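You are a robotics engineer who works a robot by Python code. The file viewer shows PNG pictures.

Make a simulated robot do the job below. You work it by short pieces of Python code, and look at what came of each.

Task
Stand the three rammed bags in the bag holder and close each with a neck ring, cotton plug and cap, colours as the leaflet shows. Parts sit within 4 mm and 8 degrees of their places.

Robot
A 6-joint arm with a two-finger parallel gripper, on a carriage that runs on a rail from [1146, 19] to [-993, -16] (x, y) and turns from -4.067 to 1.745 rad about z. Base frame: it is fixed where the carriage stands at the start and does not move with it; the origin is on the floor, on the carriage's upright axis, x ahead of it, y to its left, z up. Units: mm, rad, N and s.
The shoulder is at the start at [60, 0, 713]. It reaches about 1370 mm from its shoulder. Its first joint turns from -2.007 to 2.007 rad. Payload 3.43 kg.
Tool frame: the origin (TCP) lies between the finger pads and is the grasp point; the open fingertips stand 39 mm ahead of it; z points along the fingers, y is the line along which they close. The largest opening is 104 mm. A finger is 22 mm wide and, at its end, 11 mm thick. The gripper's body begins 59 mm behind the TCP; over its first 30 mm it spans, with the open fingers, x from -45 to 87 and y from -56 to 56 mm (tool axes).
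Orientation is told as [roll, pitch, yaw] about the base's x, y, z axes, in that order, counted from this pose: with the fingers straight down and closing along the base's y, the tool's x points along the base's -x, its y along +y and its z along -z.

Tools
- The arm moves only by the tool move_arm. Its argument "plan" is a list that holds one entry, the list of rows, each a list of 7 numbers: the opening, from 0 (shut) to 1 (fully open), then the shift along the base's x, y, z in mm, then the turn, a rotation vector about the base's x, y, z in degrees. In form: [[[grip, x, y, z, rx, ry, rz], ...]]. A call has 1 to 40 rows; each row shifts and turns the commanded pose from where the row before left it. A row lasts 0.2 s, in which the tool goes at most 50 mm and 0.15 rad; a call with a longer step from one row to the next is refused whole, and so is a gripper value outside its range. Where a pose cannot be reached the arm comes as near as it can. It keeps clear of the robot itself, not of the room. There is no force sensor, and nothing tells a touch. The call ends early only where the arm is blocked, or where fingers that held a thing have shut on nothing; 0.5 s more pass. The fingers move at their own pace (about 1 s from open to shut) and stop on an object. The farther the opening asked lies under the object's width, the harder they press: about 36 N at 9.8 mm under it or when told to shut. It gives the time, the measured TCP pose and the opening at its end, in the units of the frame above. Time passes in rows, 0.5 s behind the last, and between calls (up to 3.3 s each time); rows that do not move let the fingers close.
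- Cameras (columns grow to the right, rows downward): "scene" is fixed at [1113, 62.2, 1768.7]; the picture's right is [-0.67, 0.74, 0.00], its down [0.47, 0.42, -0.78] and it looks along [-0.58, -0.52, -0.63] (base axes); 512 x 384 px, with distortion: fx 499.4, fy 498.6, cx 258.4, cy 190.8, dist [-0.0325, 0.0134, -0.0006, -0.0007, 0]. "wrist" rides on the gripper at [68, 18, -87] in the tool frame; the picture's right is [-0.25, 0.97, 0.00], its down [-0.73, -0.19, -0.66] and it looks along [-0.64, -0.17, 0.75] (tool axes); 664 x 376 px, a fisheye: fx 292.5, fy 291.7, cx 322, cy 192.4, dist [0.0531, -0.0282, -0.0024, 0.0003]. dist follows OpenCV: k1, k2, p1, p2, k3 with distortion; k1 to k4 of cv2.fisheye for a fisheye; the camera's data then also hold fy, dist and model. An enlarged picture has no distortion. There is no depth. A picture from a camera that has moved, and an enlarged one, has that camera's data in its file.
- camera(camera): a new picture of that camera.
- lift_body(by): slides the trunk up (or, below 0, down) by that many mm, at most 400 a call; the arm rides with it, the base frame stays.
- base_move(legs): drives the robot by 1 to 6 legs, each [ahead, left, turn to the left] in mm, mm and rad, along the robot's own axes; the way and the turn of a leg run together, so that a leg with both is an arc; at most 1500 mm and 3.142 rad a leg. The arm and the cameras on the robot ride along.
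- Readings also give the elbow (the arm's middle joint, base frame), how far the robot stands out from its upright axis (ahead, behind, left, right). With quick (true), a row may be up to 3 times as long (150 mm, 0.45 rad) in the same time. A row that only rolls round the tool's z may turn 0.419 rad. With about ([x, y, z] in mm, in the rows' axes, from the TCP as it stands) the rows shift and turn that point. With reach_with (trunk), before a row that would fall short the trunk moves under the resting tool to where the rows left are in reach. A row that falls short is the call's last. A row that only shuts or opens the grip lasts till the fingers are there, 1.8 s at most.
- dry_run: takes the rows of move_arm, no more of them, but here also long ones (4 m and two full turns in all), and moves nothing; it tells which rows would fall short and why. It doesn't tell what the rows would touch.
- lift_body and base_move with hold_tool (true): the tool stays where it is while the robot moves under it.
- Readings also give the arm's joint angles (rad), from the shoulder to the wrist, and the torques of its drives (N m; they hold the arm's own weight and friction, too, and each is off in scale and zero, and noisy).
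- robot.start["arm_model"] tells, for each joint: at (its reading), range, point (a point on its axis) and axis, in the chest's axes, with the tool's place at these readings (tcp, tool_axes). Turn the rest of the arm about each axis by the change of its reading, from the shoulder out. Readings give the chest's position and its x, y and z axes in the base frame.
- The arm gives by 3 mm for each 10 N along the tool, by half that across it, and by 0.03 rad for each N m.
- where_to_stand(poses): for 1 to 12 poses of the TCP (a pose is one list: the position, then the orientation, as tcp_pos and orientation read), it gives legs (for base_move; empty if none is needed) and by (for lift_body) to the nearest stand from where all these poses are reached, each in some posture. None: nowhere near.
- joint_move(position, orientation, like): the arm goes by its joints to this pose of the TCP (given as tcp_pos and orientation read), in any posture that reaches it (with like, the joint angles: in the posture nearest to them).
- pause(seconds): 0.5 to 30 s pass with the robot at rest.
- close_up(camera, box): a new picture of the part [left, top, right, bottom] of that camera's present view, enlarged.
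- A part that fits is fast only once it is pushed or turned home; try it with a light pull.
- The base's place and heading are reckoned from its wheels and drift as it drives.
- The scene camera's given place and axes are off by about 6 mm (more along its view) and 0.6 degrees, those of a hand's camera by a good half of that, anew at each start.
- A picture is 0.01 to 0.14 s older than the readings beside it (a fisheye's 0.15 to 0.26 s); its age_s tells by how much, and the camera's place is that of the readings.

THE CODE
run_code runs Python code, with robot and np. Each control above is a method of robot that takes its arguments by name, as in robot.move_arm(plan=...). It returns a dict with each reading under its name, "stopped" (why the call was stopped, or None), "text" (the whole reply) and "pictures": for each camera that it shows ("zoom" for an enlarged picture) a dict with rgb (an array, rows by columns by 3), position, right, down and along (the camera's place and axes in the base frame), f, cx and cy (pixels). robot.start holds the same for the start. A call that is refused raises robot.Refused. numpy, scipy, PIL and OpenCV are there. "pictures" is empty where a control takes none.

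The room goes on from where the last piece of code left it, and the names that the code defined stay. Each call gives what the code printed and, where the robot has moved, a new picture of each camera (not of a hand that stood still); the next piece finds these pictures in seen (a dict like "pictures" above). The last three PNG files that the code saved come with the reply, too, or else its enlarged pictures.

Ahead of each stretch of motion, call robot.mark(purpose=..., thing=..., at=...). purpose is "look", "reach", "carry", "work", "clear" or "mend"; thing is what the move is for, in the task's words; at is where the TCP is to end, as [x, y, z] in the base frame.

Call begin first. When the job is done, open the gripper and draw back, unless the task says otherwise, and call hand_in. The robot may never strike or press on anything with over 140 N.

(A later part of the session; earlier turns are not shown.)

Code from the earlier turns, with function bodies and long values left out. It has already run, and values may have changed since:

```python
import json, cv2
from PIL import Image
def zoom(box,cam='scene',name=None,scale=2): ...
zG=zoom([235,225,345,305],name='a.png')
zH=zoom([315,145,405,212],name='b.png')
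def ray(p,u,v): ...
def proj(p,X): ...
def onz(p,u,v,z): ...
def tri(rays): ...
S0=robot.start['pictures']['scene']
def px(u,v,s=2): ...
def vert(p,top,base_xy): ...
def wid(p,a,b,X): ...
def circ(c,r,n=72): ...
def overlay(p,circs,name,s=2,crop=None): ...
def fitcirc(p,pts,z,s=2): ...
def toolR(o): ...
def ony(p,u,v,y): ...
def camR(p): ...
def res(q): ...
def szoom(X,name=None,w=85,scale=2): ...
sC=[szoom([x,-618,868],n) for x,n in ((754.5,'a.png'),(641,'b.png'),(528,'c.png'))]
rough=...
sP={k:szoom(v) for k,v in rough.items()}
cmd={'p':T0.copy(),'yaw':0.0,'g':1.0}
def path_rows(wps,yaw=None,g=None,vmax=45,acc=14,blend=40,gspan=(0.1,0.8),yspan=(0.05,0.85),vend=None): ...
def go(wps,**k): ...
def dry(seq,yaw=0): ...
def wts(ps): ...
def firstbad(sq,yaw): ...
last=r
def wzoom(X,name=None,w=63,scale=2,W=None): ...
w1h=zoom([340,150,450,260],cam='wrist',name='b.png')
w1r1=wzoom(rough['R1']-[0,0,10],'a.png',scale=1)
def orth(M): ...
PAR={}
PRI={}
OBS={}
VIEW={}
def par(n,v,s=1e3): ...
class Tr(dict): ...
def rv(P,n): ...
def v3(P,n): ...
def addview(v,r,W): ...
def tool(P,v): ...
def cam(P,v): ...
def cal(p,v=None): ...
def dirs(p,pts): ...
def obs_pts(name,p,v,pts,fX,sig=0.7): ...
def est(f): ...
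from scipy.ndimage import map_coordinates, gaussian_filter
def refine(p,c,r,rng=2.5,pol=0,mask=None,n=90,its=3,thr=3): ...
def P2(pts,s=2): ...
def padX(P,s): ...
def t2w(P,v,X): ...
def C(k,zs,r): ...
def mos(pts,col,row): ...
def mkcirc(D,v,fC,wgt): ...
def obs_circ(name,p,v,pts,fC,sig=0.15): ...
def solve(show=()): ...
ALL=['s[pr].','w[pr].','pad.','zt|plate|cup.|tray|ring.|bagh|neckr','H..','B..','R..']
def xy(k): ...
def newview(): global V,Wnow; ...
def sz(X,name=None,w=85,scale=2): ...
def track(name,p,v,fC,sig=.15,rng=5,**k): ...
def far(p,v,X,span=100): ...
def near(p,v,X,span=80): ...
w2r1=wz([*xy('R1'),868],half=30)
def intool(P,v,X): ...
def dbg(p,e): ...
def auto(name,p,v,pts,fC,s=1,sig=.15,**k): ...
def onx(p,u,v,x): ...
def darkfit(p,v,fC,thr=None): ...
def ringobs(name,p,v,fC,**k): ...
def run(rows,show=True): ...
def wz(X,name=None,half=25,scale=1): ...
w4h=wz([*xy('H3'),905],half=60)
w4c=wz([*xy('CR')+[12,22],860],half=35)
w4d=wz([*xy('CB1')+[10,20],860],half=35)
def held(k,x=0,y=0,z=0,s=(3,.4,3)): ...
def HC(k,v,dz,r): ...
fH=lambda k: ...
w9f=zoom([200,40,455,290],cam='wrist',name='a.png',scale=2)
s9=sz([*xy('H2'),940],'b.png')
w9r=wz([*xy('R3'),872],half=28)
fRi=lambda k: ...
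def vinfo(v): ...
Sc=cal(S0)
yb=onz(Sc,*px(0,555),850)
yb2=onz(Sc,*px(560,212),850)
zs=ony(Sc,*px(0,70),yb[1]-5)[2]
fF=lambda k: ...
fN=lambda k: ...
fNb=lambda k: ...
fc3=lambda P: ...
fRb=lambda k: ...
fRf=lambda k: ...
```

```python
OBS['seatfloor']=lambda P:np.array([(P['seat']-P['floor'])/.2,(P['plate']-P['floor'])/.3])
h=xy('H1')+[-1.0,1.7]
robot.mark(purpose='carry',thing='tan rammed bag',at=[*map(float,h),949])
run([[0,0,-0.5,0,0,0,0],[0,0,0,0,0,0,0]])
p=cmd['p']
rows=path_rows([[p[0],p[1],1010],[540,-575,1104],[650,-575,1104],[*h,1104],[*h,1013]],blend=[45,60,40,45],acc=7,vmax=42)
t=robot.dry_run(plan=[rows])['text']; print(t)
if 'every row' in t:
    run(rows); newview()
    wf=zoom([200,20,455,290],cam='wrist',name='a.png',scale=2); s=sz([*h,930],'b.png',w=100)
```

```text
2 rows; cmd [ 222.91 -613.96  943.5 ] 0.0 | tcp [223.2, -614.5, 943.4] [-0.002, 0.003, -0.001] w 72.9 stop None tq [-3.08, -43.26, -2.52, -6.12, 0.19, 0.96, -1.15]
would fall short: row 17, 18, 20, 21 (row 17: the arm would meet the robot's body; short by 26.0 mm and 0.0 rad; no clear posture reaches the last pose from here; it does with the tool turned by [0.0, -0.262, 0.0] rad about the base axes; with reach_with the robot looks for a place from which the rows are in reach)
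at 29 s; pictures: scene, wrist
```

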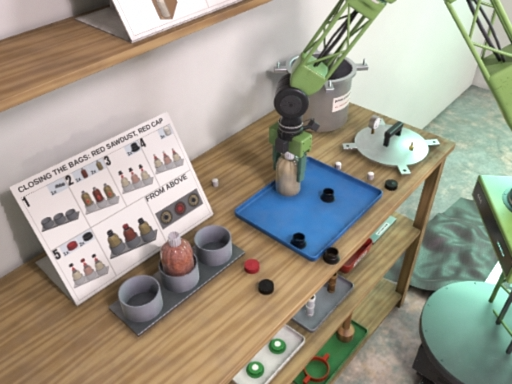

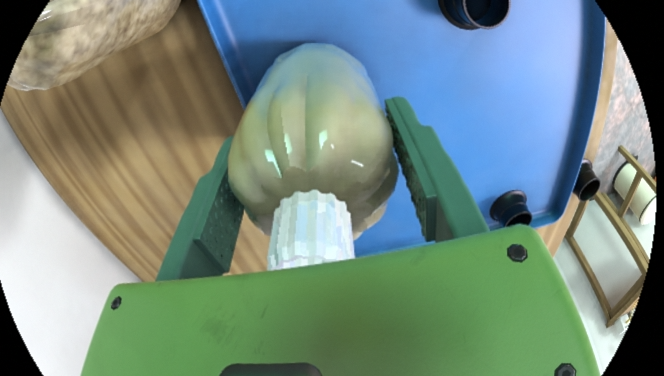

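```python
for k in ('P1','P2','P3'):
    X=onz(cal(sP[k]),*proj(sP[k],rough[k])[0],PAR['zt']+17.5); par(k+'x',X[0],5);par(k+'y',X[1],5)
def sector(cx,hd):
    a=np.radians(hd); sh=np.array([cx+60*np.cos(a),-3.6+60*np.sin(a)])
    print(cx,hd,{k:(round(float(np.degrees(np.arctan2(*(xy(k)-sh)[::-1]))-hd),1),round(float(np.linalg.norm(xy(k)-sh)))) for k in 'H1 H2 H3 B3 R1 R2 R3 P1 P2 P3 CR CB1 CB2'.split()})
sector(-217,-47.8)
go([cmd['p']+[0,0,50]],acc=6)
if last['stopped'] is None:
    hd=last['robot x, y, heading'][2]; dv=np.array([-12,-0.2]); 
    r=robot.base_move(legs=[[float(dv@[np.cos(hd),np.sin(hd)]),float(dv@[-np.sin(hd),np.cos(hd)]),float(np.radians(-47.8)-hd)]]); last=r; print(r['text'])
```

```text
-217 -47.8 {'H1': (17.5, 1088), 'H2': (14.4, 993), 'H3': (10.6, 902), 'B3': (-18.4, 716), 'R1': (11.2, 687), 'R2': (17.0, 622), 'R3': (-4.4, 579), 'P1': (-7.2, 906), 'P2': (-19.7, 562), 'P3': (-17.5, 461), 'CR': (14.9, 821), 'CB1': (19.9, 808), 'CB2': (-14.0, 398)}
6 rows; cmd [ 222.91 -613.96  993.5 ] 0.0 | tcp [223.5, -614.2, 993.2] [-0.002, 0.003, -0.001] w 72.9 stop None tq [-3.48, -44.62, -0.29, -9.83, -0.02, 1.29, -1.07]
clock: 31.1
tcp_pos: [259.3, -579.4, 992.8]
orientation: [-0.001, 0.002, 0.082]
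gripper_width: 72.9
joint angles: [0.047, 0.51, 0.0, 1.998, -0.003, 0.634, -0.96]
joint torques: [-3.8, -42.41, -1.35, -8.3, 0.1, 1.29, -1.02]
elbow: [64.0, -339.8, 1550.1]
trunk travel left (down, up): [-586.0, 404.0]
robot x, y, heading: [-215.1, -3.0, -0.834]
stands out: [1152.0, 765.0, 1287.0, 846.0]
chest position: [-216.5, -4.3, 970.0]
chest axes: [[0.6715, -0.741, -0.0002], [0.741, 0.6715, 0.0], [0.0001, -0.0002, 1.0]]
at 31 s; pictures: scene, wrist
```

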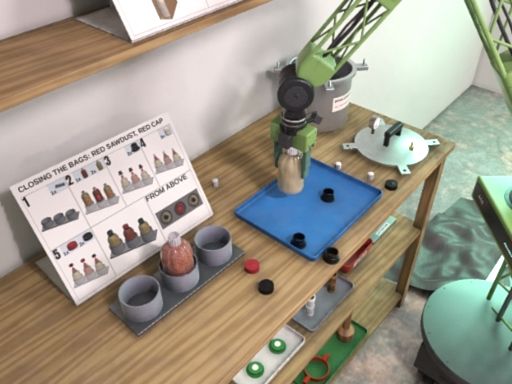

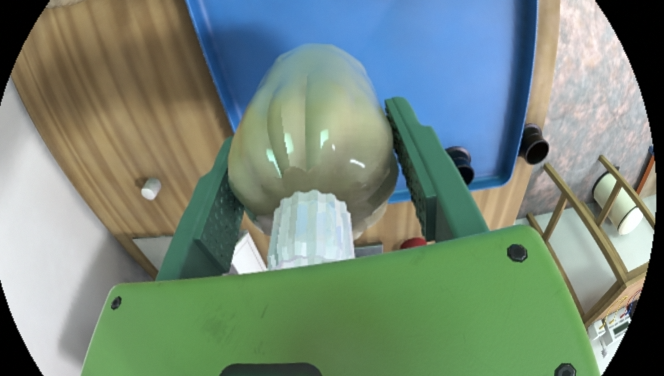

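```python
cmd['p']=np.array(last['tcp_pos']); cmd['yaw']=float(np.degrees(last['orientation'][2]))
EP={'cur':None}
def newepoch(n):
    EP['cur']=n; EP[n]=np.array([*last['robot x, y, heading'][:2],0])
    par(n+'x',0,2);par(n+'y',0,1);par(n+'z',0,.7);par(n+'a',0,.4)
def tool(P,v):
    T,R=VIEW[v]['T']+v3(P,v+'p'), rv(P,v+'r')@VIEW[v]['R']; e=VIEW[v].get('ep')
    if e:
        a=np.radians(P[e+'a']); Rz=np.array([[np.cos(a),-np.sin(a),0],[np.sin(a),np.cos(a),0],[0,0,1]])
        T=Rz@(T-EP[e])+EP[e]+[P[e+'x'],P[e+'y'],P[e+'z']]; R=Rz@R
    return T,R
_nv=newview
def newview():
    v=_nv(); VIEW[v]['ep']=EP['cur']; print('view',v); return v
newepoch('e1')
h=xy('H1')+[-1.0,1.0]; p=cmd['p']
rows=path_rows([[500,-565,1103],[640,-575,1103],[745,-593,1100],[*h,1050],[*h,1013]],blend=[60,40,35,20],acc=7,vmax=42)
t=robot.dry_run(plan=[rows])['text']; print(t)
if 'every row' in t:
    run(rows); newview()
    wf=zoom([200,20,455,290],cam='wrist',name='a.png',scale=2); s=sz([*h,930],'b.png',w=100)
```

```text
every row is in reach
20 rows; cmd [ 761.88 -596.21 1013.  ] 4.7 | tcp [762.7, -595.5, 1014.0] [-0.001, 0.002, 0.082] w 72.9 stop None tq [-4.19, -71.95, 1.08, -13.4, 0.36, 0.92, -0.87]
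view v10
at 36 s; pictures: scene, wrist, a.png, b.png
```

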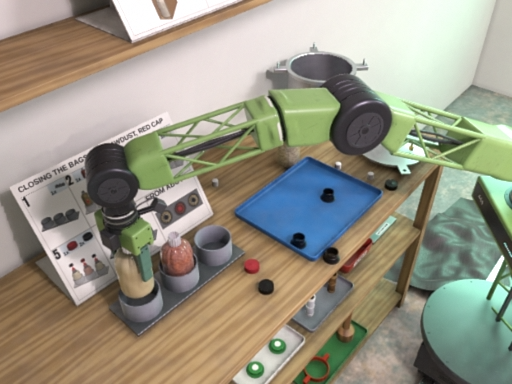

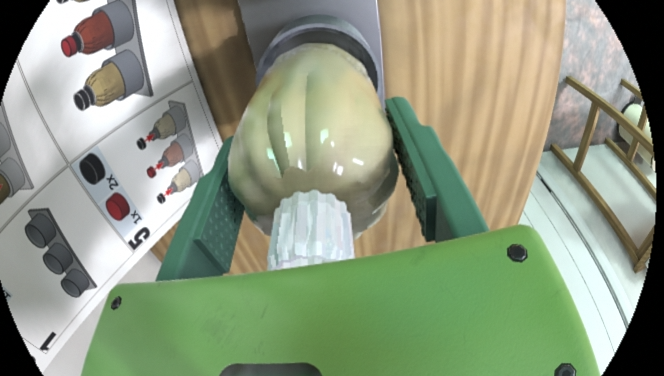

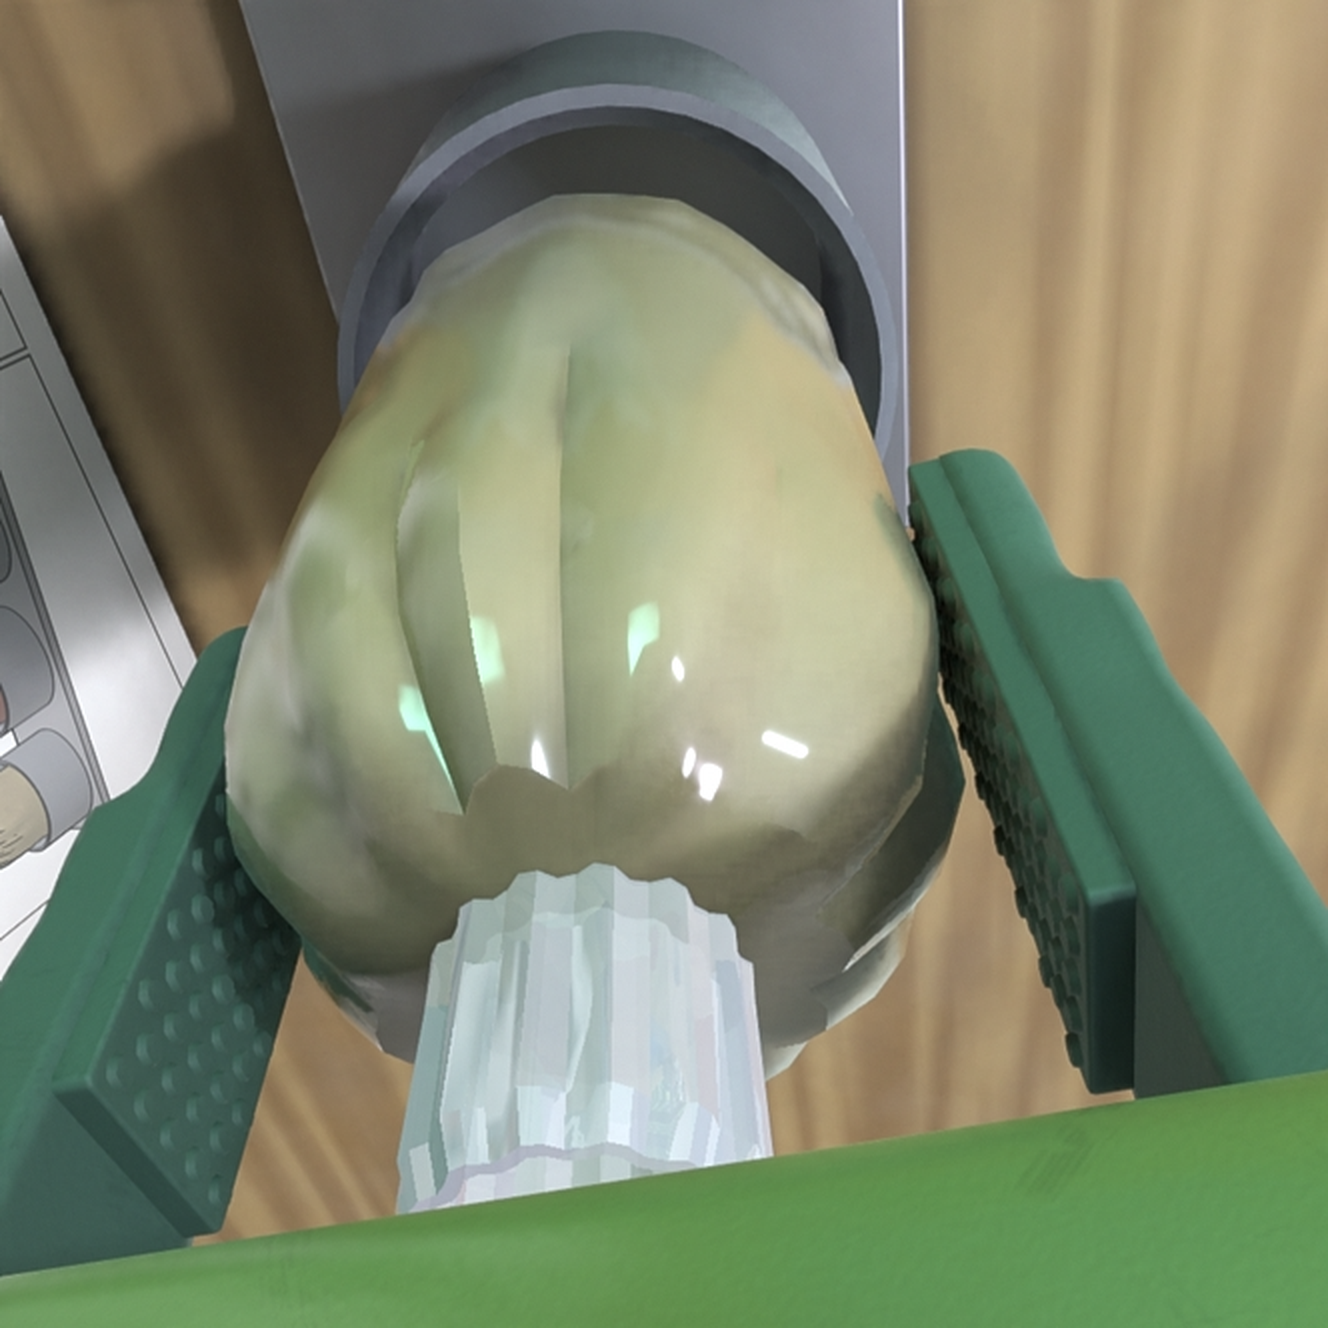

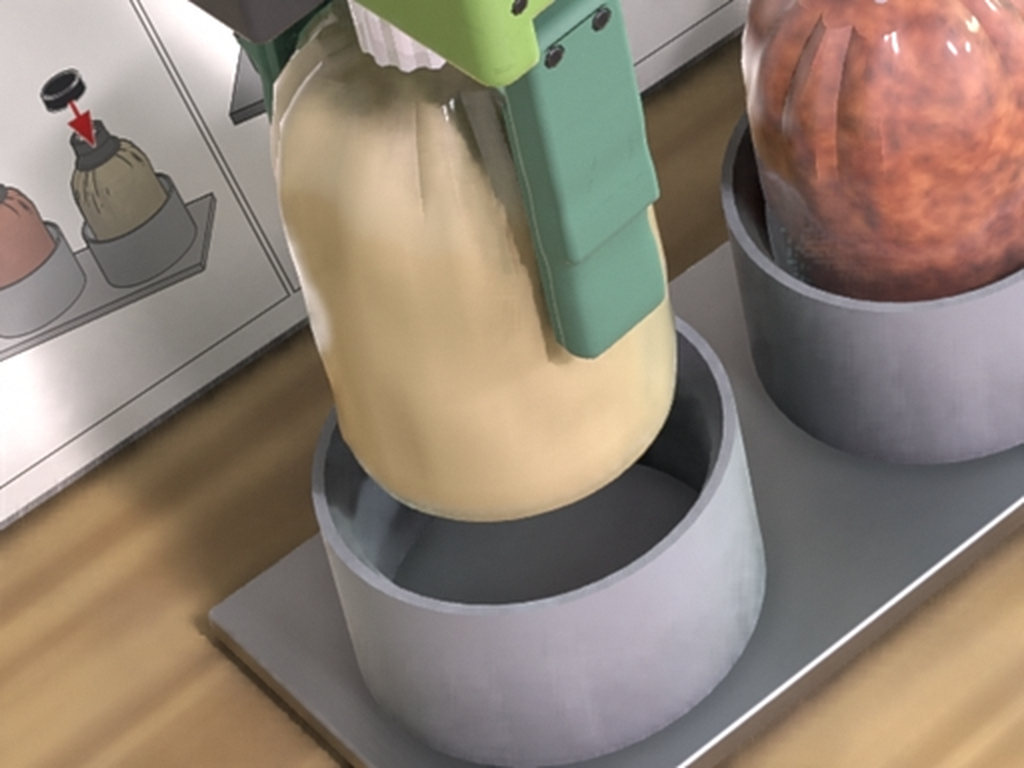

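```python
held('hB2',0.3,0,-23.6,(1,.5,.7))
obs_circ('w10nb',wf,V,P2([(440,942),(470,901),(529,871),(599,863),(672,878),(724,914),(750,962)]),HC('hB2',V,[],'nbr'),.3)
obs_circ('s10nb',s,None,P2([(361,50),(381,66),(407,72),(436,68)]),HC('hB2',V,[],'nbr'),.3)
auto('w10H1',wf,V,[(337,370),(370,238),(470,122),(620,84),(780,137),(875,262),(895,390)],fH('H1'),s=2,mask=near(0,V,xy('H1'),85))
solve(show=['e1.','hB2.'])
d=est(lambda P:np.array([P['H1x'],P['H1y'],P['zt']+P['seat']+P['nbh']])-t2w(P,V,v3(P,'hB2'))[0]); print(d); vinfo(V)
```

```text
w10H1 33 [ 763.1  -595.86  909.71] 44.56 pred [ 762.88 -597.21  909.71   44.57]
large rms: {'sH3b': 1.5, 'sH1b': 1.4, 'sR2': 1.9, 'sR3': 1.9, 'sBR': 1.5, 'sB2': 1.4, 'sB3': 1.6, 'sN2': 2.1}
e1x=0.34(1.06)  e1y=-0.08(0.96)  e1z=0.23(0.56)  e1a=-0.07(0.07)
hB20=0.27(0.31)  hB21=-0.31(0.19)  hB22=-23.94(0.48)
(array([  0.93,   1.07, -65.3 ]), array([0.25, 0.32, 0.5 ]))
v10 [ 762.12 -597.89 1013.95] {'Ta': array([ 762.7, -595.5, 1014. ]), 'Tb': array([ 762.29, -597.58, 1012.98]), 'cmd': array([ 761.88, -596.21, 1013.  ])}
at 36 s; pictures: none, as the robot has not moved
```

```python
p=cmd['p']+[0.9,1.0,0]
go([[p[0],p[1],1000],[p[0],p[1],948.3]],blend=10,acc=6,vmax=20)
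assert last['stopped'] is None and last['tcp_pos'][2]<951.5
robot.mark(purpose='clear',thing='tan rammed bag',at=[758,-596,1050])
run([[0.79,0,0,0,0,0,0]])
b=xy('B3')+[0.2,0.5]
robot.mark(purpose='reach',thing='second tan rammed bag',at=[*map(float,b),939.5])
rows=path_rows([[760,-596,1058],[600,-605,1058],[b[0]+60,b[1],1035],[*b,1000],[*b,939.3]],g=1.0,gspan=(.1,1),blend=[60,60,50,30],acc=11)
t=robot.dry_run(plan=[rows])['text']; print(t); assert 'every row' in t
run(rows); newview()
wf=zoom([200,40,455,290],cam='wrist',name='a.png',scale=2); s11=sz([*xy('H1'),940],'b.png')
```

```text
7 rows; cmd [ 762.78 -595.21  948.3 ] 4.7 | tcp [763.9, -594.7, 949.0] [-0.001, 0.004, 0.082] w 72.9 stop None tq [-2.87, -76.75, -1.77, -13.16, 0.16, 0.37, -0.95]
1 rows; cmd [ 762.78 -595.21  948.3 ] 4.7 | tcp [763.6, -594.4, 949.0] [-0.001, 0.002, 0.082] w 82.1 stop None tq [-5.34, -72.48, 1.01, -11.63, 0.23, 1.07, -1.01]
every row is in reach
22 rows; cmd [ 112.71 -702.08  939.3 ] 4.7 | tcp [112.4, -701.4, 938.7] [-0.001, 0.002, 0.082] w 103.9 stop None tq [-2.48, -47.84, -1.84, -6.38, 0.28, 1.12, -0.88]
view v11
at 43 s; pictures: scene, wrist, a.png, b.png
```

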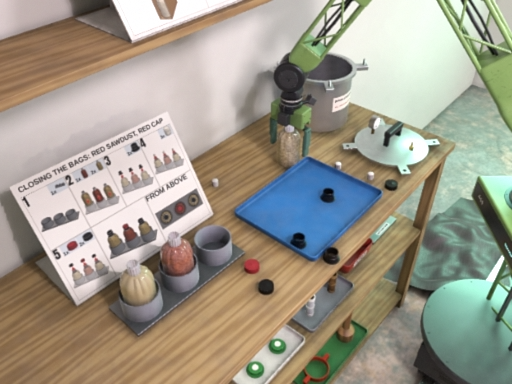

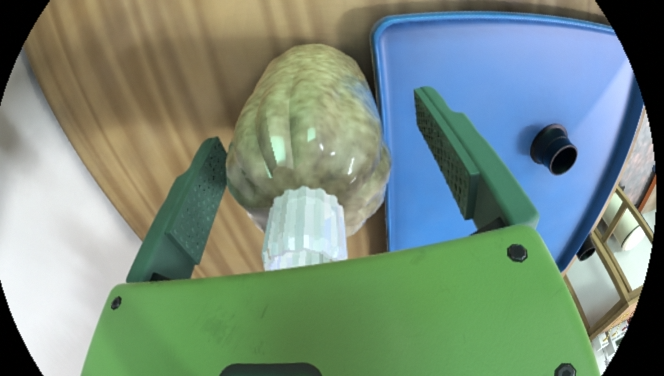

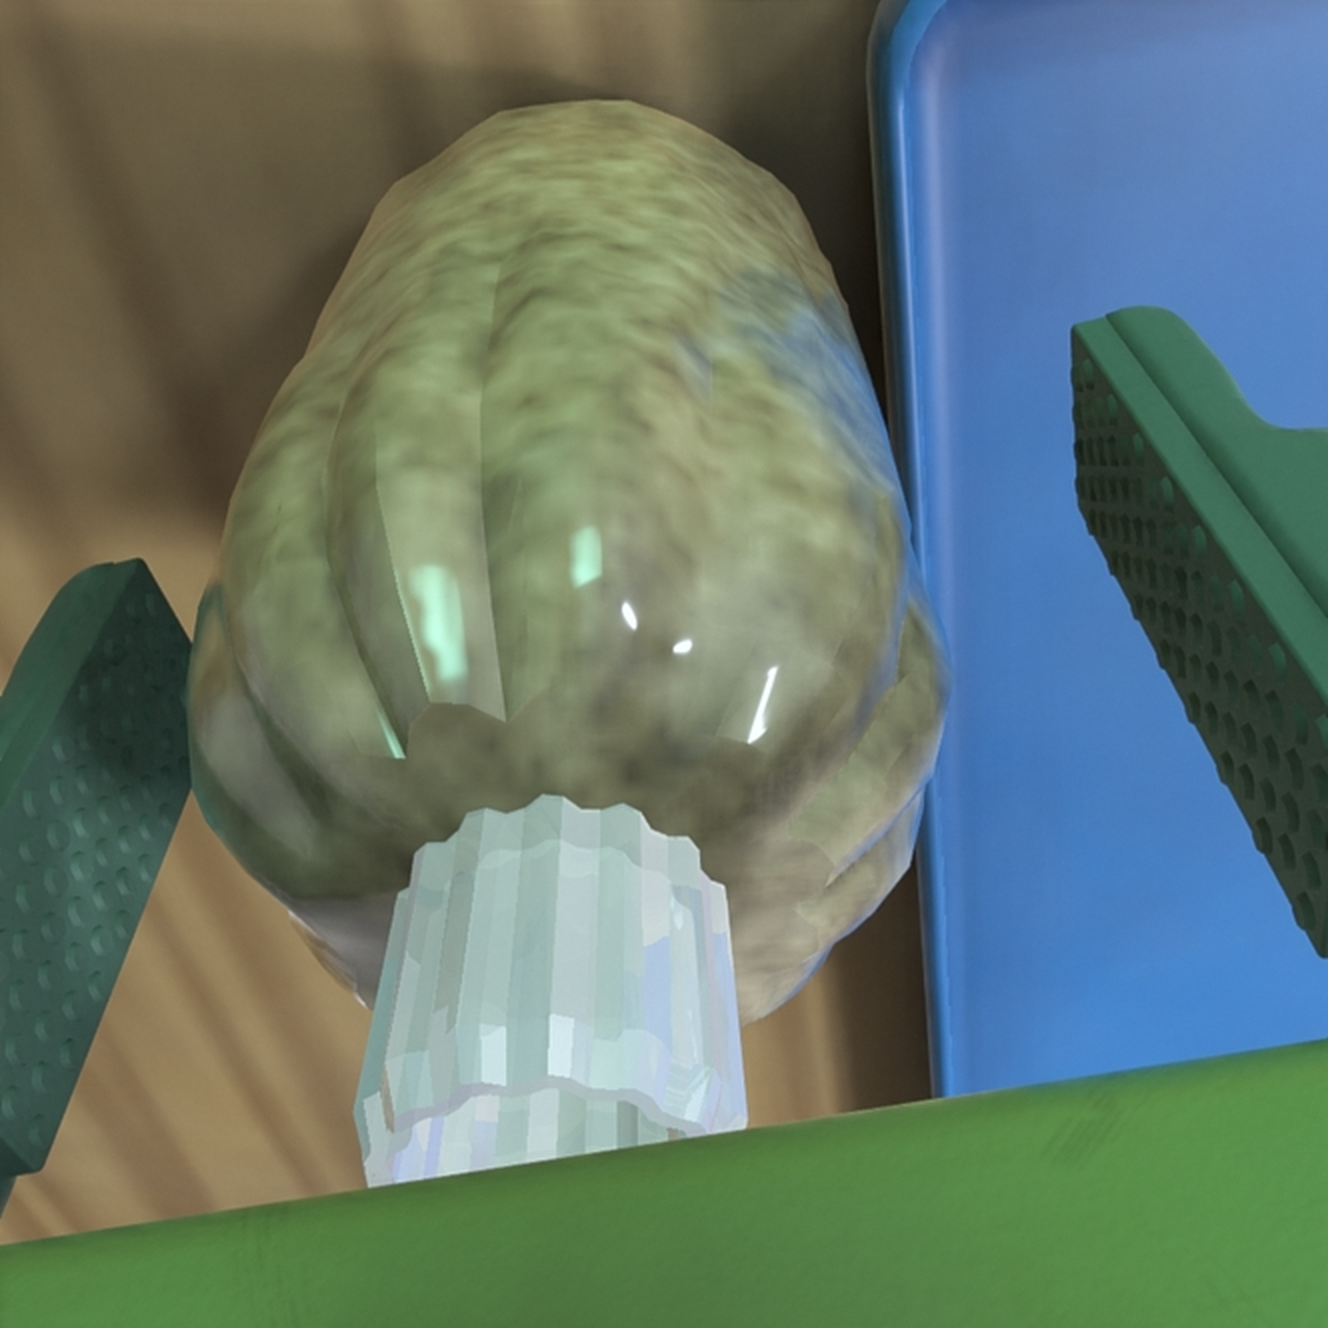

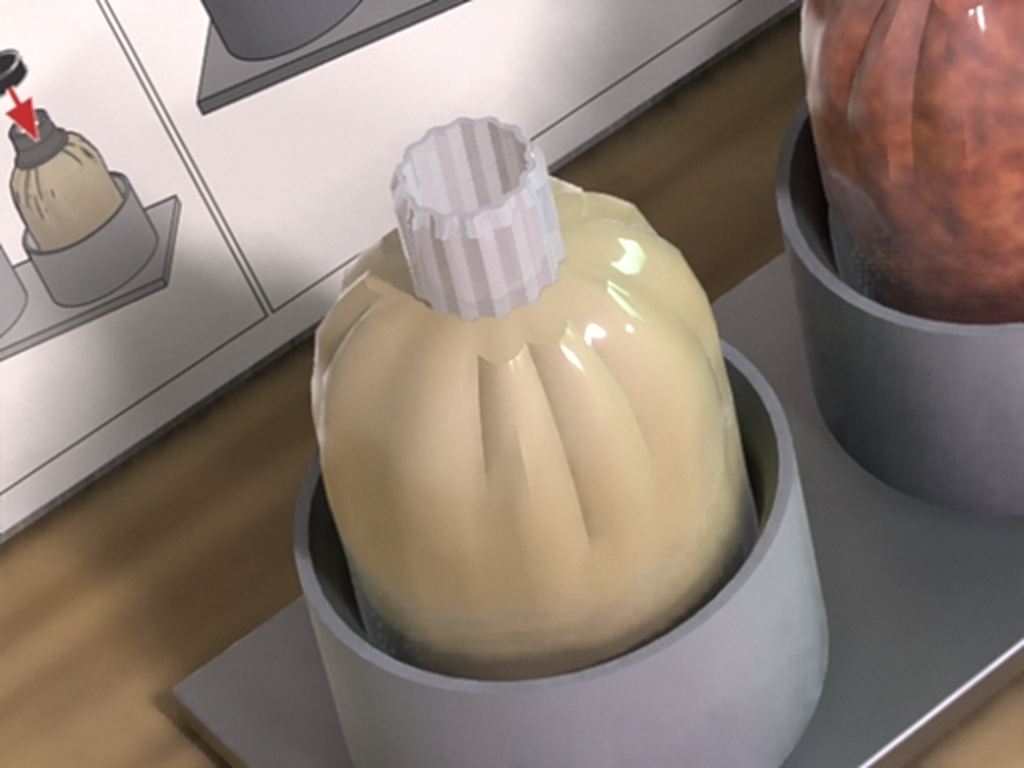

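```python
obs_circ('w11nb',wf,V,P2([(402,892),(425,843),(479,808),(552,794),(627,804),(689,837),(722,884)]),C('B3',['zt','nbh'],'nbr'),.3)
obs_circ('sN1b',s11,None,P2([(416,298),(440,315),(472,320),(505,316),(534,302),(556,279),(565,254)]),fNb('N1'),.3)
w=wz([*xy('R3'),872],half=28); ringobs('w11R3',w,V,fRi('R3'))
solve(show=['e1.','N1.|H1.|B3.|R3.'])
d=est(lambda P:np.array(C('B3',['zt','nbh'],'nbr')(P)[:3])-tool(P,V)[0])[0]; print(d); vinfo(V)
assert np.abs(d[:2]).max()<4
h=xy('H3')+[0,1.0]
robot.mark(purpose='carry',thing='second tan rammed bag',at=[*map(float,h),949])
run([[0,float(d[0]),float(d[1]),0,0,0,0],[0,0,0,0,0,0,0]])
hz=-d[2]; p=cmd['p']
rows=path_rows([[p[0],p[1],1000],[300,-650,1028],[h[0]-15,h[1],1028],[*h,1013]],blend=[40,60,40],acc=7,vmax=42)
run(rows); newview()
wf=zoom([200,20,455,290],cam='wrist',name='a.png',scale=2); s=sz([*h,940],'b.png',w=100)
```

```text
w11R3 85 [ 176.35 -510.08  875.64] 14.1 pred [ 177.84 -505.92  875.64   14.35]
large rms: {'sH3b': 1.5, 'sH1b': 1.4, 'sR1': 1.5, 'sR2': 1.8, 'sR3': 1.9, 'sBR': 1.5, 'sB2': 1.4, 'sB3': 1.6, 'sN2': 2.1}
e1x=0.25(0.87)  e1y=0.42(0.78)  e1z=0.90(0.49)  e1a=-0.05(0.07)
H1x=763.07(0.51)  H1y=-596.79(0.51)  R3x=177.65(0.48)  R3y=-506.21(0.45)  B3x=111.91(0.58)  B3y=-703.41(0.54)  N1x=763.51(0.55)  N1y=-596.57(0.59)
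[-0.12 -2.34 21.76]
v11 [ 112.03 -701.07  940.76] {'Ta': array([ 112.4, -701.4,  938.7]), 'Tb': array([ 112.6 , -702.21,  938.77]), 'cmd': array([ 112.71, -702.08,  939.3 ])}
2 rows; cmd [ 112.6  -704.42  939.3 ] 4.7 | tcp [112.6, -703.7, 940.1] [0.001, 0.002, 0.082] w 72.2 stop None tq [-5.09, -47.81, 1.42, -9.87, -0.16, 0.93, -0.97]
18 rows; cmd [ 542.54 -591.91 1013.  ] 4.7 | tcp [543.6, -592.0, 1014.3] [-0.001, 0.002, 0.082] w 72.2 stop None tq [-2.39, -59.0, -1.6, -10.52, 0.45, 1.34, -1.36]
view v12
at 48 s; pictures: scene, wrist, a.png, b.png
```

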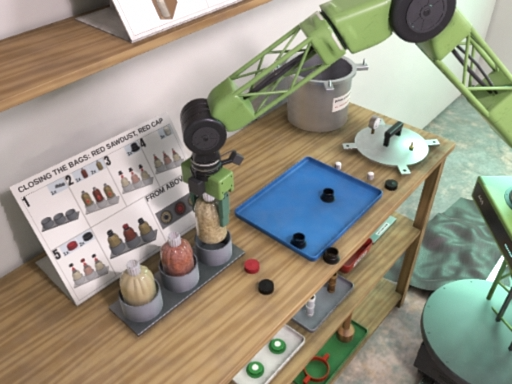

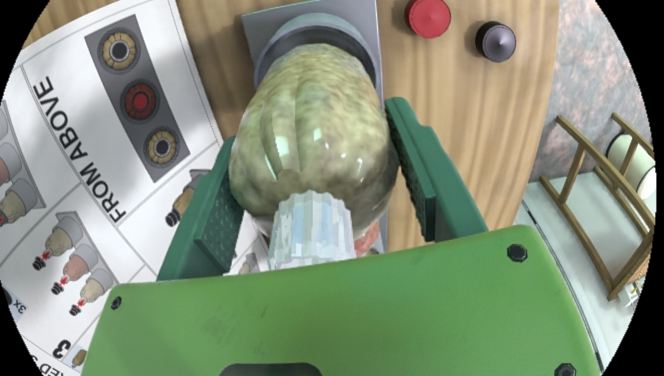

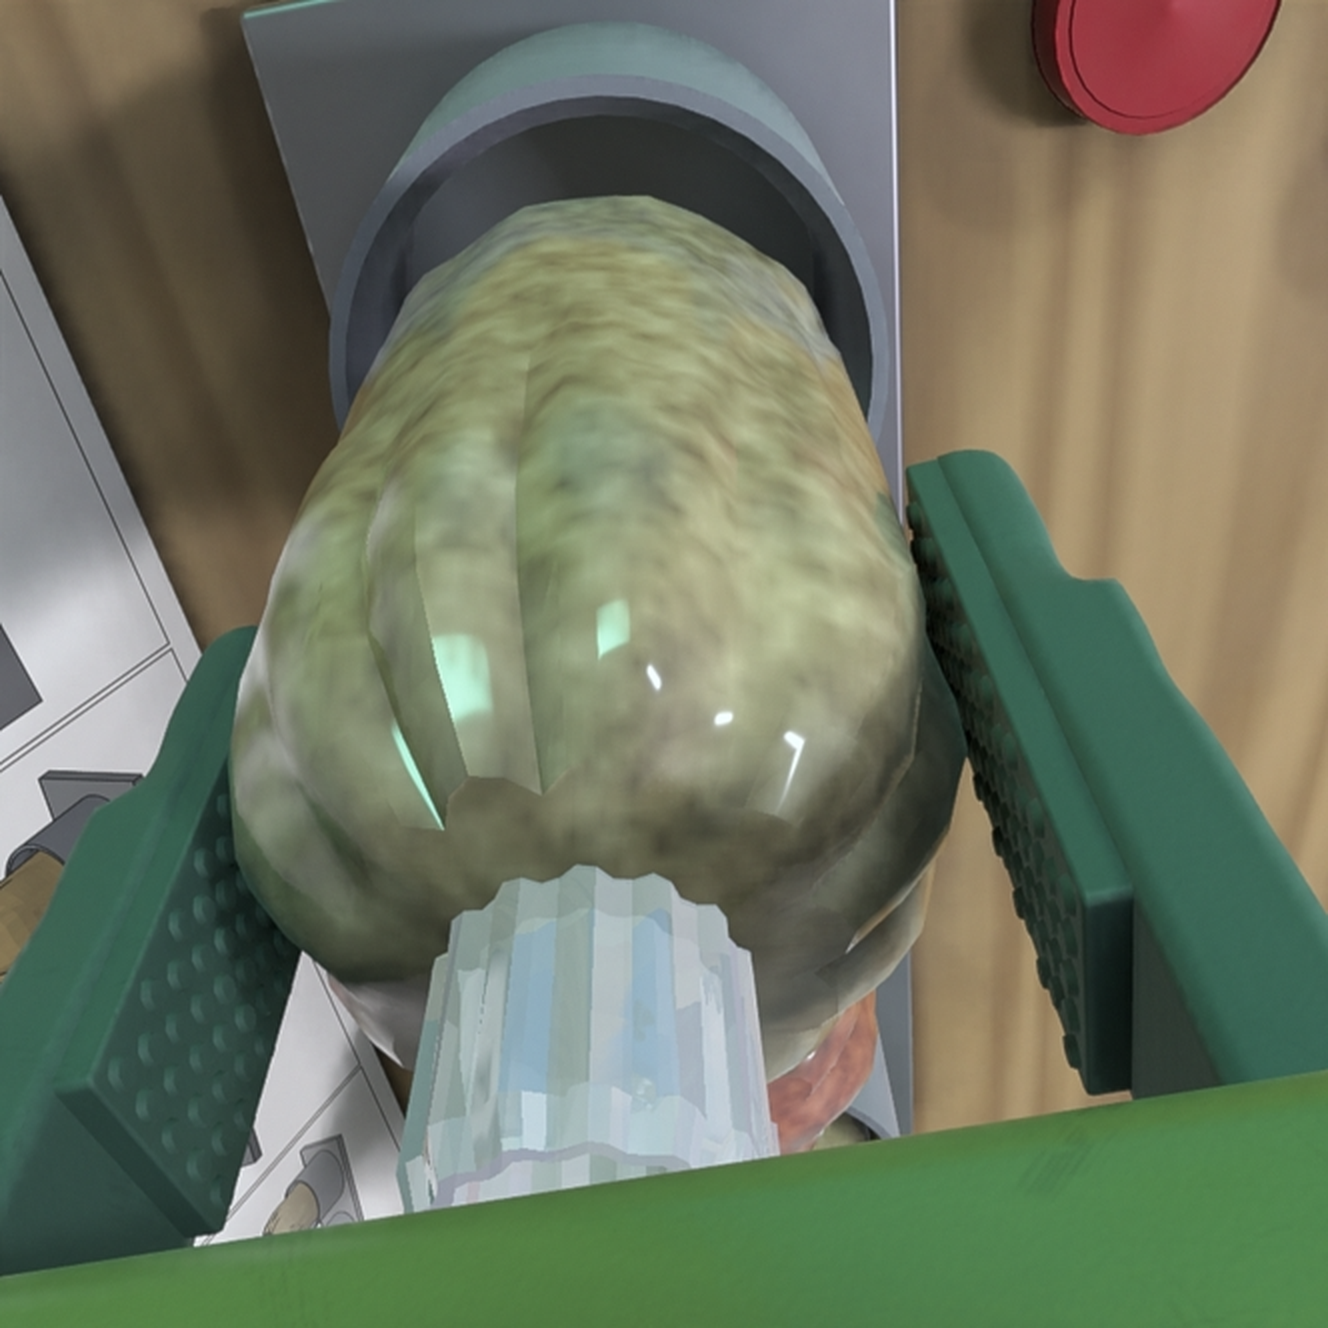

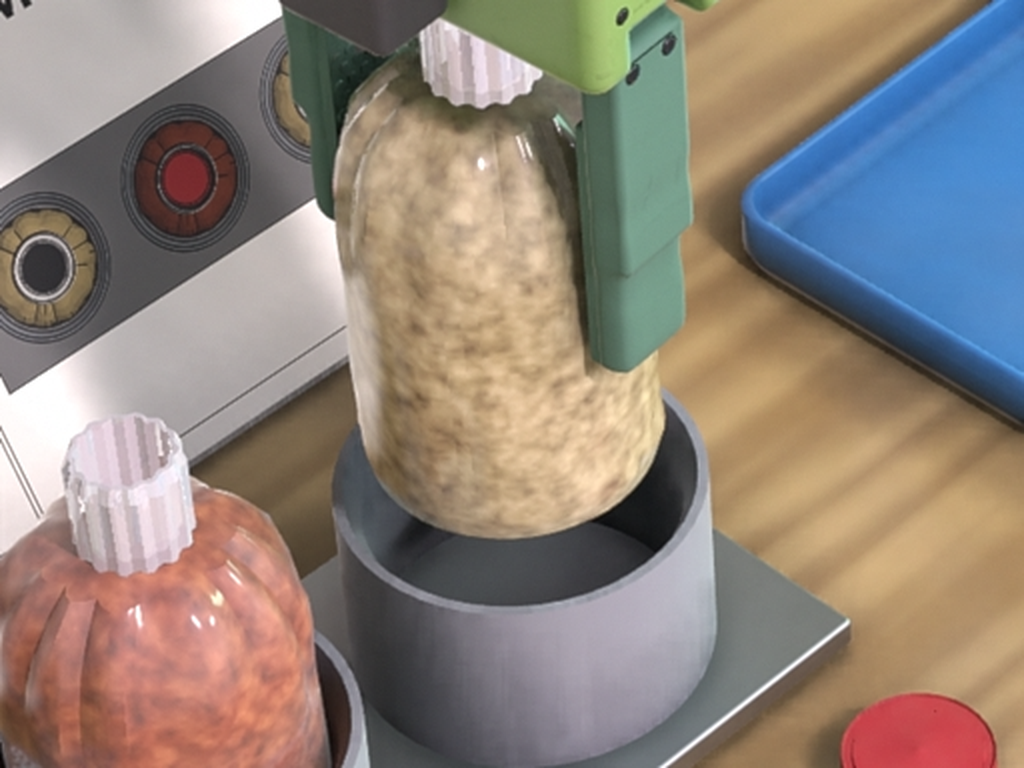

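```python
held('hB3',0,0,-23,(1,.5,1))
obs_circ('w12nb',wf,V,P2([(440,955),(462,912),(513,879),(583,865),(657,874),(715,905),(747,950)]),HC('hB3',V,[],'nbr'),.3)
obs_circ('s12nb',s,None,P2([(434,94),(456,106),(481,108),(506,104),(528,93)]),HC('hB3',V,[],'nbr'),.3)
auto('w12H3',wf,V,[(328,370),(362,222),(465,110),(620,73),(775,130),(868,252),(888,385)],fH('H3'),s=2,mask=near(0,V,xy('H3'),85))
solve(show=['e1.','hB3.'])
d=est(lambda P:np.array([P['H3x'],P['H3y'],P['zt']+P['seat']+P['nbh']])-t2w(P,V,v3(P,'hB3'))[0]); print(d); vinfo(V); d=d[0]
assert np.abs(d[:2]).max()<4 and -67<d[2]<-62
p=cmd['p']+d
go([[p[0],p[1],1000],p],blend=10,acc=6,vmax=20)
assert last['stopped'] is None and last['tcp_pos'][2]<952.5
robot.mark(purpose='clear',thing='second tan rammed bag',at=[535,-590,1045])
run([[0.79,0,0,0,0,0,0]])
b=xy('R1')
robot.mark(purpose='reach',thing='neck ring',at=[*map(float,b),892])
rows=path_rows([[p[0],p[1],1010],[470,-585,1030],[*b,990],[*b,922]],g=0.46,gspan=(.55,1),blend=[35,40,45],acc=10,vmax=40)
run(rows); newview()
wf=zoom([230,50,430,280],cam='wrist',name='a.png',scale=2); s=sz([*b,890],'b.png'); s13=sz([*xy('H3'),940],'c.png')
```

```text
w12H3 36 [ 542.88 -592.87  909.47] 44.61 pred [ 542.54 -592.91  909.47   44.6 ]
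large rms: {'sH3b': 1.5, 'sH1b': 1.4, 'sR1': 1.5, 'sR2': 1.8, 'sR3': 1.8, 'sBR': 1.5, 'sB2': 1.4, 'sB3': 1.6, 'sN2': 2.1}
e1x=0.14(0.81)  e1y=0.45(0.78)  e1z=0.85(0.45)  e1a=-0.05(0.07)
hB30=-0.62(0.30)  hB31=-0.30(0.19)  hB32=-23.05(0.48)
(array([ -1.16,  -0.4 , -65.02]), array([0.26, 0.28, 0.44]))
v12 [ 543.02 -592.29 1014.39] {'Ta': array([ 543.6, -592. , 1014.3]), 'Tb': array([ 543.71, -592.19, 1013.16]), 'cmd': array([ 542.54, -591.91, 1013.  ])}
7 rows; cmd [ 541.38 -592.31  947.98] 4.7 | tcp [539.9, -591.2, 949.1] [0.001, 0.002, 0.082] w 72.2 stop None tq [-4.24, -61.94, 0.25, -11.44, 0.05, 1.05, -1.14]
1 rows; cmd [ 541.38 -592.31  947.98] 4.7 | tcp [541.7, -590.8, 948.7] [0.001, 0.002, 0.082] w 82.4 stop None tq [-1.31, -58.18, -1.48, -9.64, 0.29, 1.08, -0.96]
13 rows; cmd [ 374.32 -458.17  922.  ] 4.7 | tcp [374.2, -457.3, 923.1] [-0.003, -0.002, 0.083] w 47.6 stop None tq [-1.38, -41.7, -1.86, -7.1, 0.13, 1.31, -0.87]
view v13
at 54 s; pictures: scene, wrist, a.png, b.png, c.png
```

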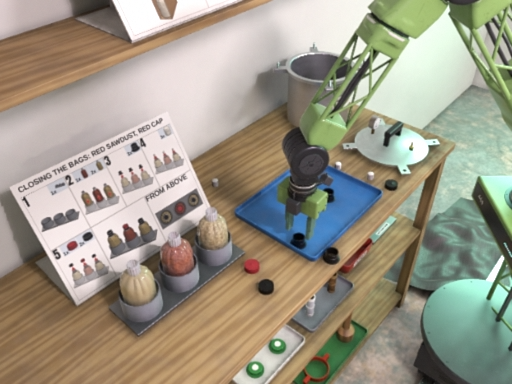

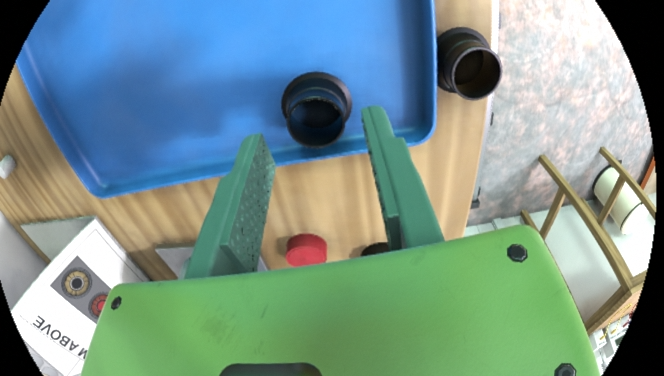

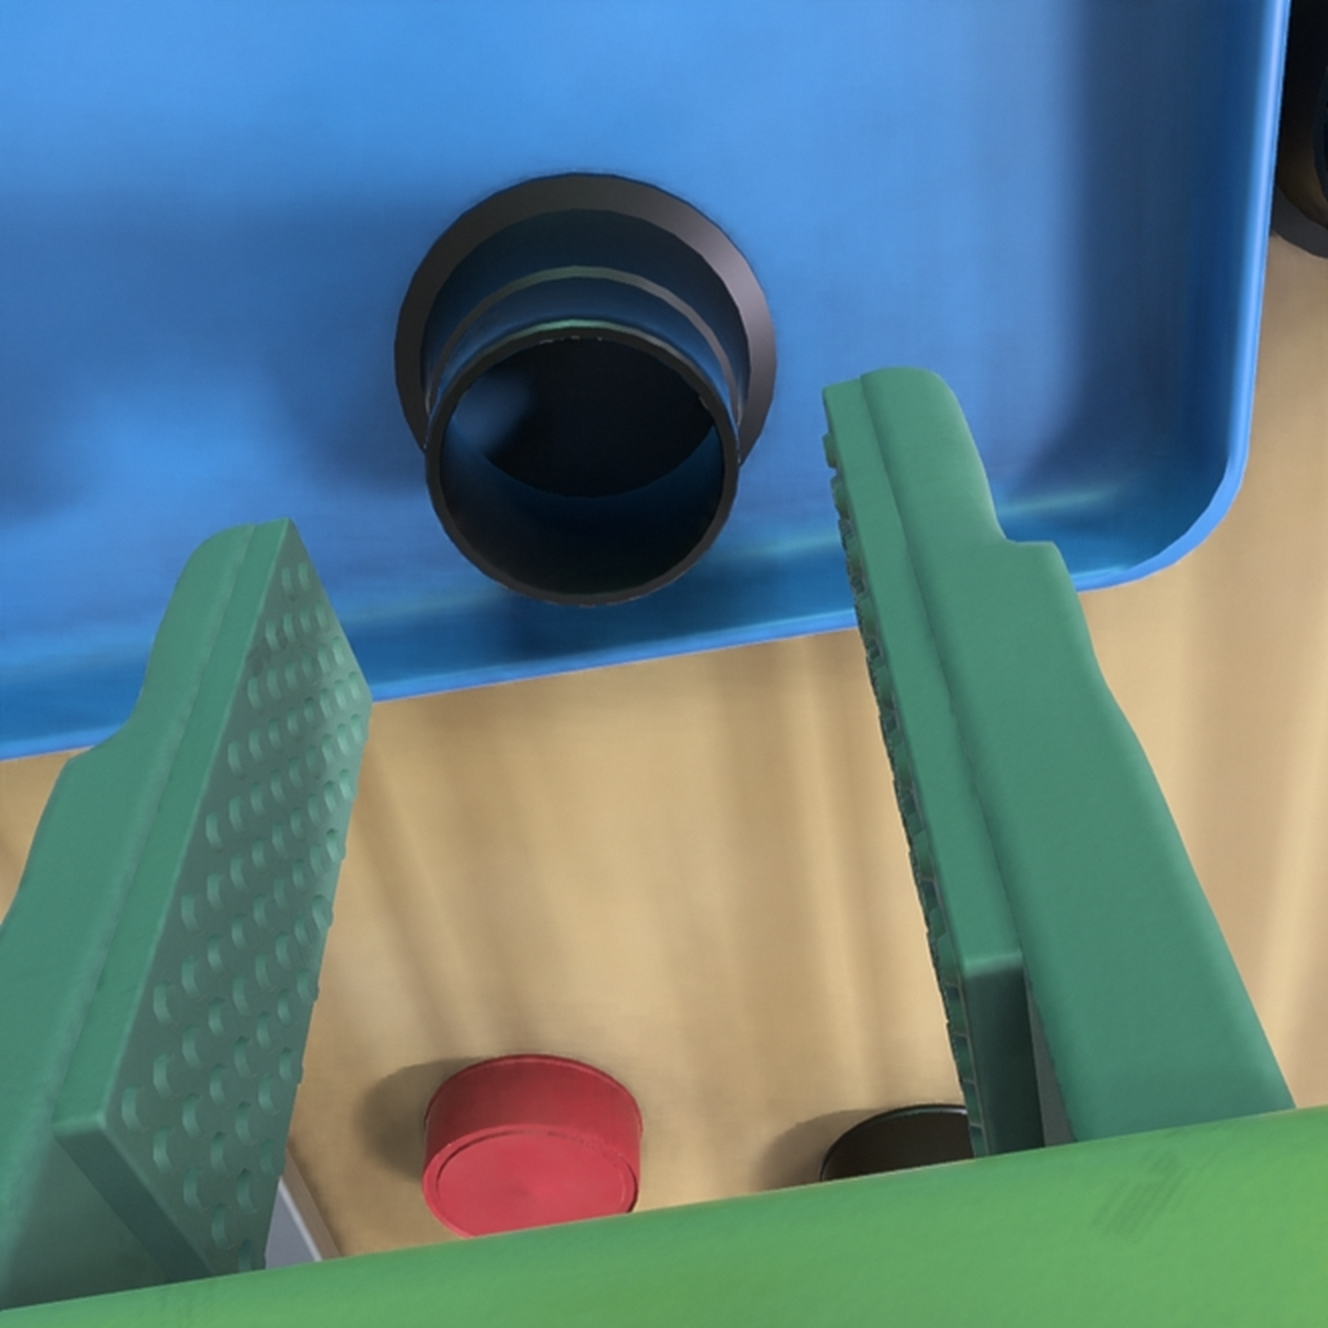

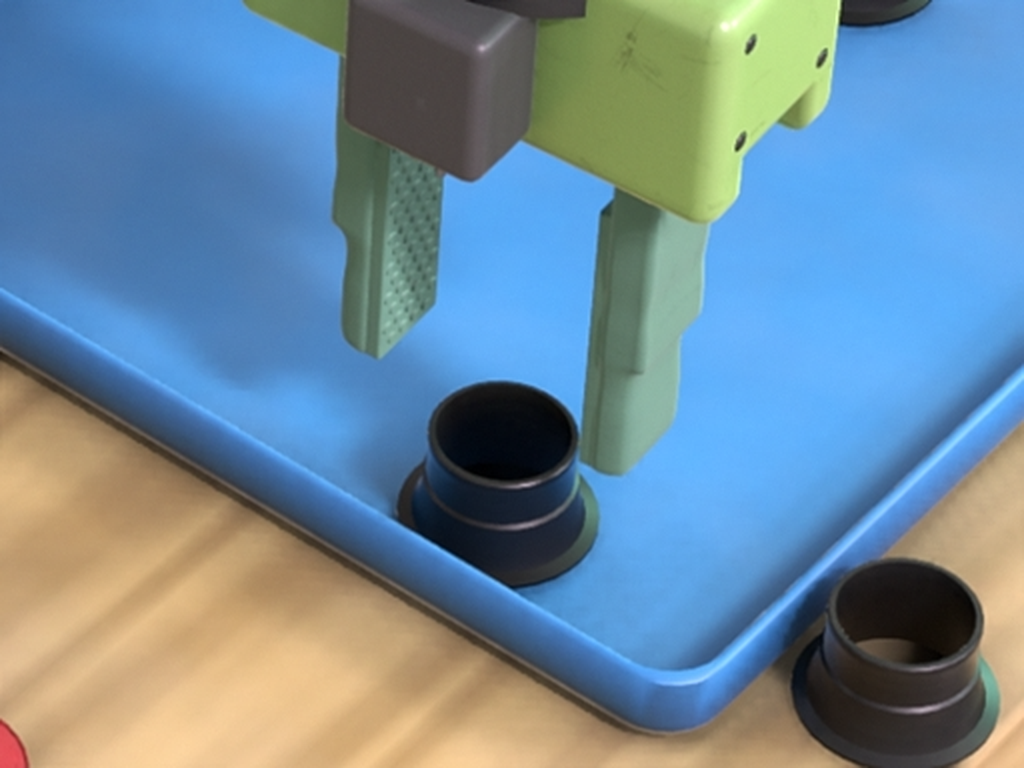

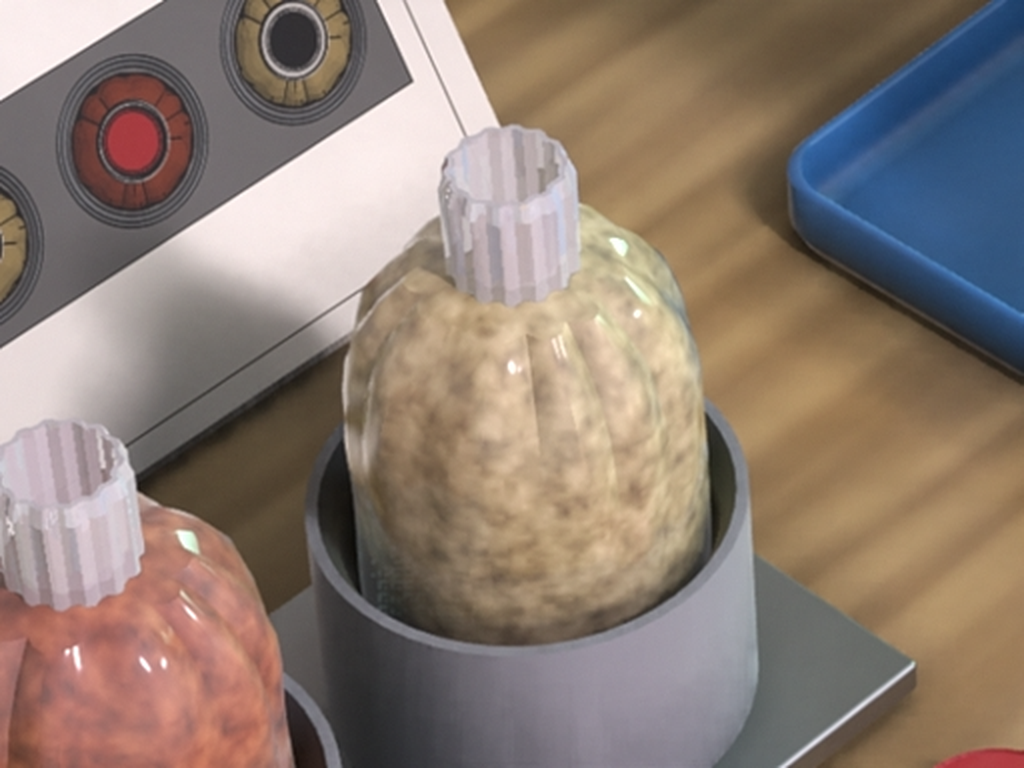

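```python
obs_circ('sN3b',s13,None,P2([(447,275),(462,293),(485,302),(511,306),(540,302),(564,289),(579,269)]),fNb('N3'),.3)
par('tip48',29,3)
def padW(P,s,w,tip): return padX(P,s)+[0,s*(w-103.9)/2,P[tip]-P['padt']]
obs_pts('w13p',wf,'tool',P2([(290,518),(372,698),(105,1122),(821,390),(962,966)]),lambda P:np.r_[padW(P,-1,47.6,'tip48')[[0,1,3]],padW(P,1,47.6,'tip48')[[0,3]]],2)
obs_pts('s13p',s,None,P2([(436,305),(378,359),(579,462),(602,213)]),lambda P:t2w(P,'v13',np.r_[padW(P,-1,47.6,'tip48')[:2],padW(P,1,47.6,'tip48')[1:3]]),1.2)
w13=wz([*xy('R1'),866],half=27)
fRo=lambda k:C(k,['zt','ringh']+(['tray'] if k!='R2' else []),'ringr')
def trk(name,p,v,fC,side,span,pol,rng=22,sig=.15):
    x,y,z,r=fC(PAR); q=cal(p,v); m=(near if side=='near' else far)(0,v,[x,y],span) if side else None
    # coarse search of the centre by summed edge strength
    im=np.stack([gaussian_filter(p['rgb'][...,k].astype(float),1.2) for k in range(3)],-1)
    A=[i for i in range(72) if not m or m(0,0,5*i)]; mmpx=np.linalg.norm([x,y,z]-q['position'])/p['f']; dl=max(.3,1.5*mmpx)
    best=(-1e9,0,0); R_=rng/10
    for dx in np.arange(-R_,R_+.01,.2):
        for dy in np.arange(-R_,R_+.01,.2):
            a=proj(q,circ([x+dx,y+dy,z],r+dl)[A]).round().astype(int); b_=proj(q,circ([x+dx,y+dy,z],r-dl)[A]).round().astype(int)
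            cl=lambda a:im[np.clip(a[:,1],0,im.shape[0]-1),np.clip(a[:,0],0,im.shape[1]-1)]
            G=cl(a)-cl(b_); g=np.linalg.norm(G,axis=1) if pol==0 else pol*G.sum(1)
            sc=np.sqrt(np.clip(g,0,None)).sum()
            if sc>best[0]: best=(sc,dx,dy)
    e,c,r2=refine(q,[x+best[1],y+best[2],z],r,rng=max(2,.45/mmpx),pol=pol,mask=m)
    obs_circ(name,p,v,e,fC,sig); print(name,len(e),'shift',c[:2]-[x,y],'dr',round(r2-r,2))
    im=p.setdefault('dbg',p['rgb'].copy())
    for u,v_ in e: cv2.circle(im,(int(u*16),int(v_*16)),14,(255,0,0),-1,cv2.LINE_AA,4)
trk('w13R1b',w13,V,fRb('R1'),'near',75,1); trk('w13R1o',w13,V,fRo('R1'),'far',80,1)
w13b=wz([*xy('R2'),862],half=27); trk('w13R2o',w13b,V,fRo('R2'),'far',80,1)
solve(show=['e1.','tip..|pad.','w[pr].','N3.|H3.|R[12].|ring.'])
d=est(lambda P:np.array(fRo('R1')(P)[:3])-tool(P,V)[0]); print(d); vinfo(V)
# step of the ring: top of the ledge is at the upper tube's radius
q=cal(wf,V)
for uv in ((578,279),(578,266),(578,209)):
    print([ (z,round(float(np.linalg.norm(onz(q,*px(*uv),PAR['zt']+PAR['tray']+z)[:2]-xy('R1'))),2)) for z in (2,3,12,13,14,15)])
Image.fromarray(np.hstack([w13['dbg'],w13b['dbg']])).save('a.png')
```

```text
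w13R1b 35 shift [ 1.07 -0.27] dr -0.03
w13R1o 40 shift [ 1.05 -0.41] dr -0.04
w13R2o 40 shift [0.86 0.12] dr -0.11
large rms: {'s1f': 1.5, 'sH3b': 1.5, 'sH1b': 1.4, 'sR1': 1.5, 'sR2': 1.8, 'sR3': 2.1, 'sBR': 1.4, 'sB2': 1.4, 'sB3': 1.7, 'sN2': 2.1}
e1x=0.09(0.74)  e1y=0.50(0.73)  e1z=0.65(0.41)  e1a=-0.05(0.06)
padw=10.45(0.09)  padt=39.33(0.34)  padb=-29.23(0.38)  padh=52.48(0.10)  tip48=29.84(0.39)
wp0=3.04(0.20)  wr0=-0.12(0.06)  wp1=3.26(0.17)  wr1=-0.28(0.07)  wp2=-7.34(0.39)  wr2=-0.13(0.07)
ringh=24.27(0.14)  ringr=15.98(0.06)  H3x=542.23(0.34)  H3y=-592.84(0.33)  R1x=373.99(0.38)  R1y=-458.00(0.36)  R2x=357.36(0.44)  R2y=-366.85(0.42)  ringi=14.35(0.03)  ringb=21.50(0.08)  N3x=540.59(0.44)  N3y=-592.73(0.44)
(array([  0.02,  -0.19, -46.33]), array([0.17, 0.14, 0.4 ]))
v13 [ 373.97 -457.81  922.34] {'Ta': array([ 374.2, -457.3,  923.1]), 'Tb': array([ 375.1 , -458.77,  921.75]), 'cmd': array([ 374.32, -458.17,  922.  ])}
[(2, 11.0), (3, 11.39), (12, 14.87), (13, 15.25), (14, 15.64), (15, 16.03)]
[(2, 12.4), (3, 12.78), (12, 16.18), (13, 16.56), (14, 16.94), (15, 17.31)]
[(2, 18.35), (3, 18.69), (12, 21.77), (13, 22.11), (14, 22.45), (15, 22.79)]
at 54 s; pictures: a.png
```

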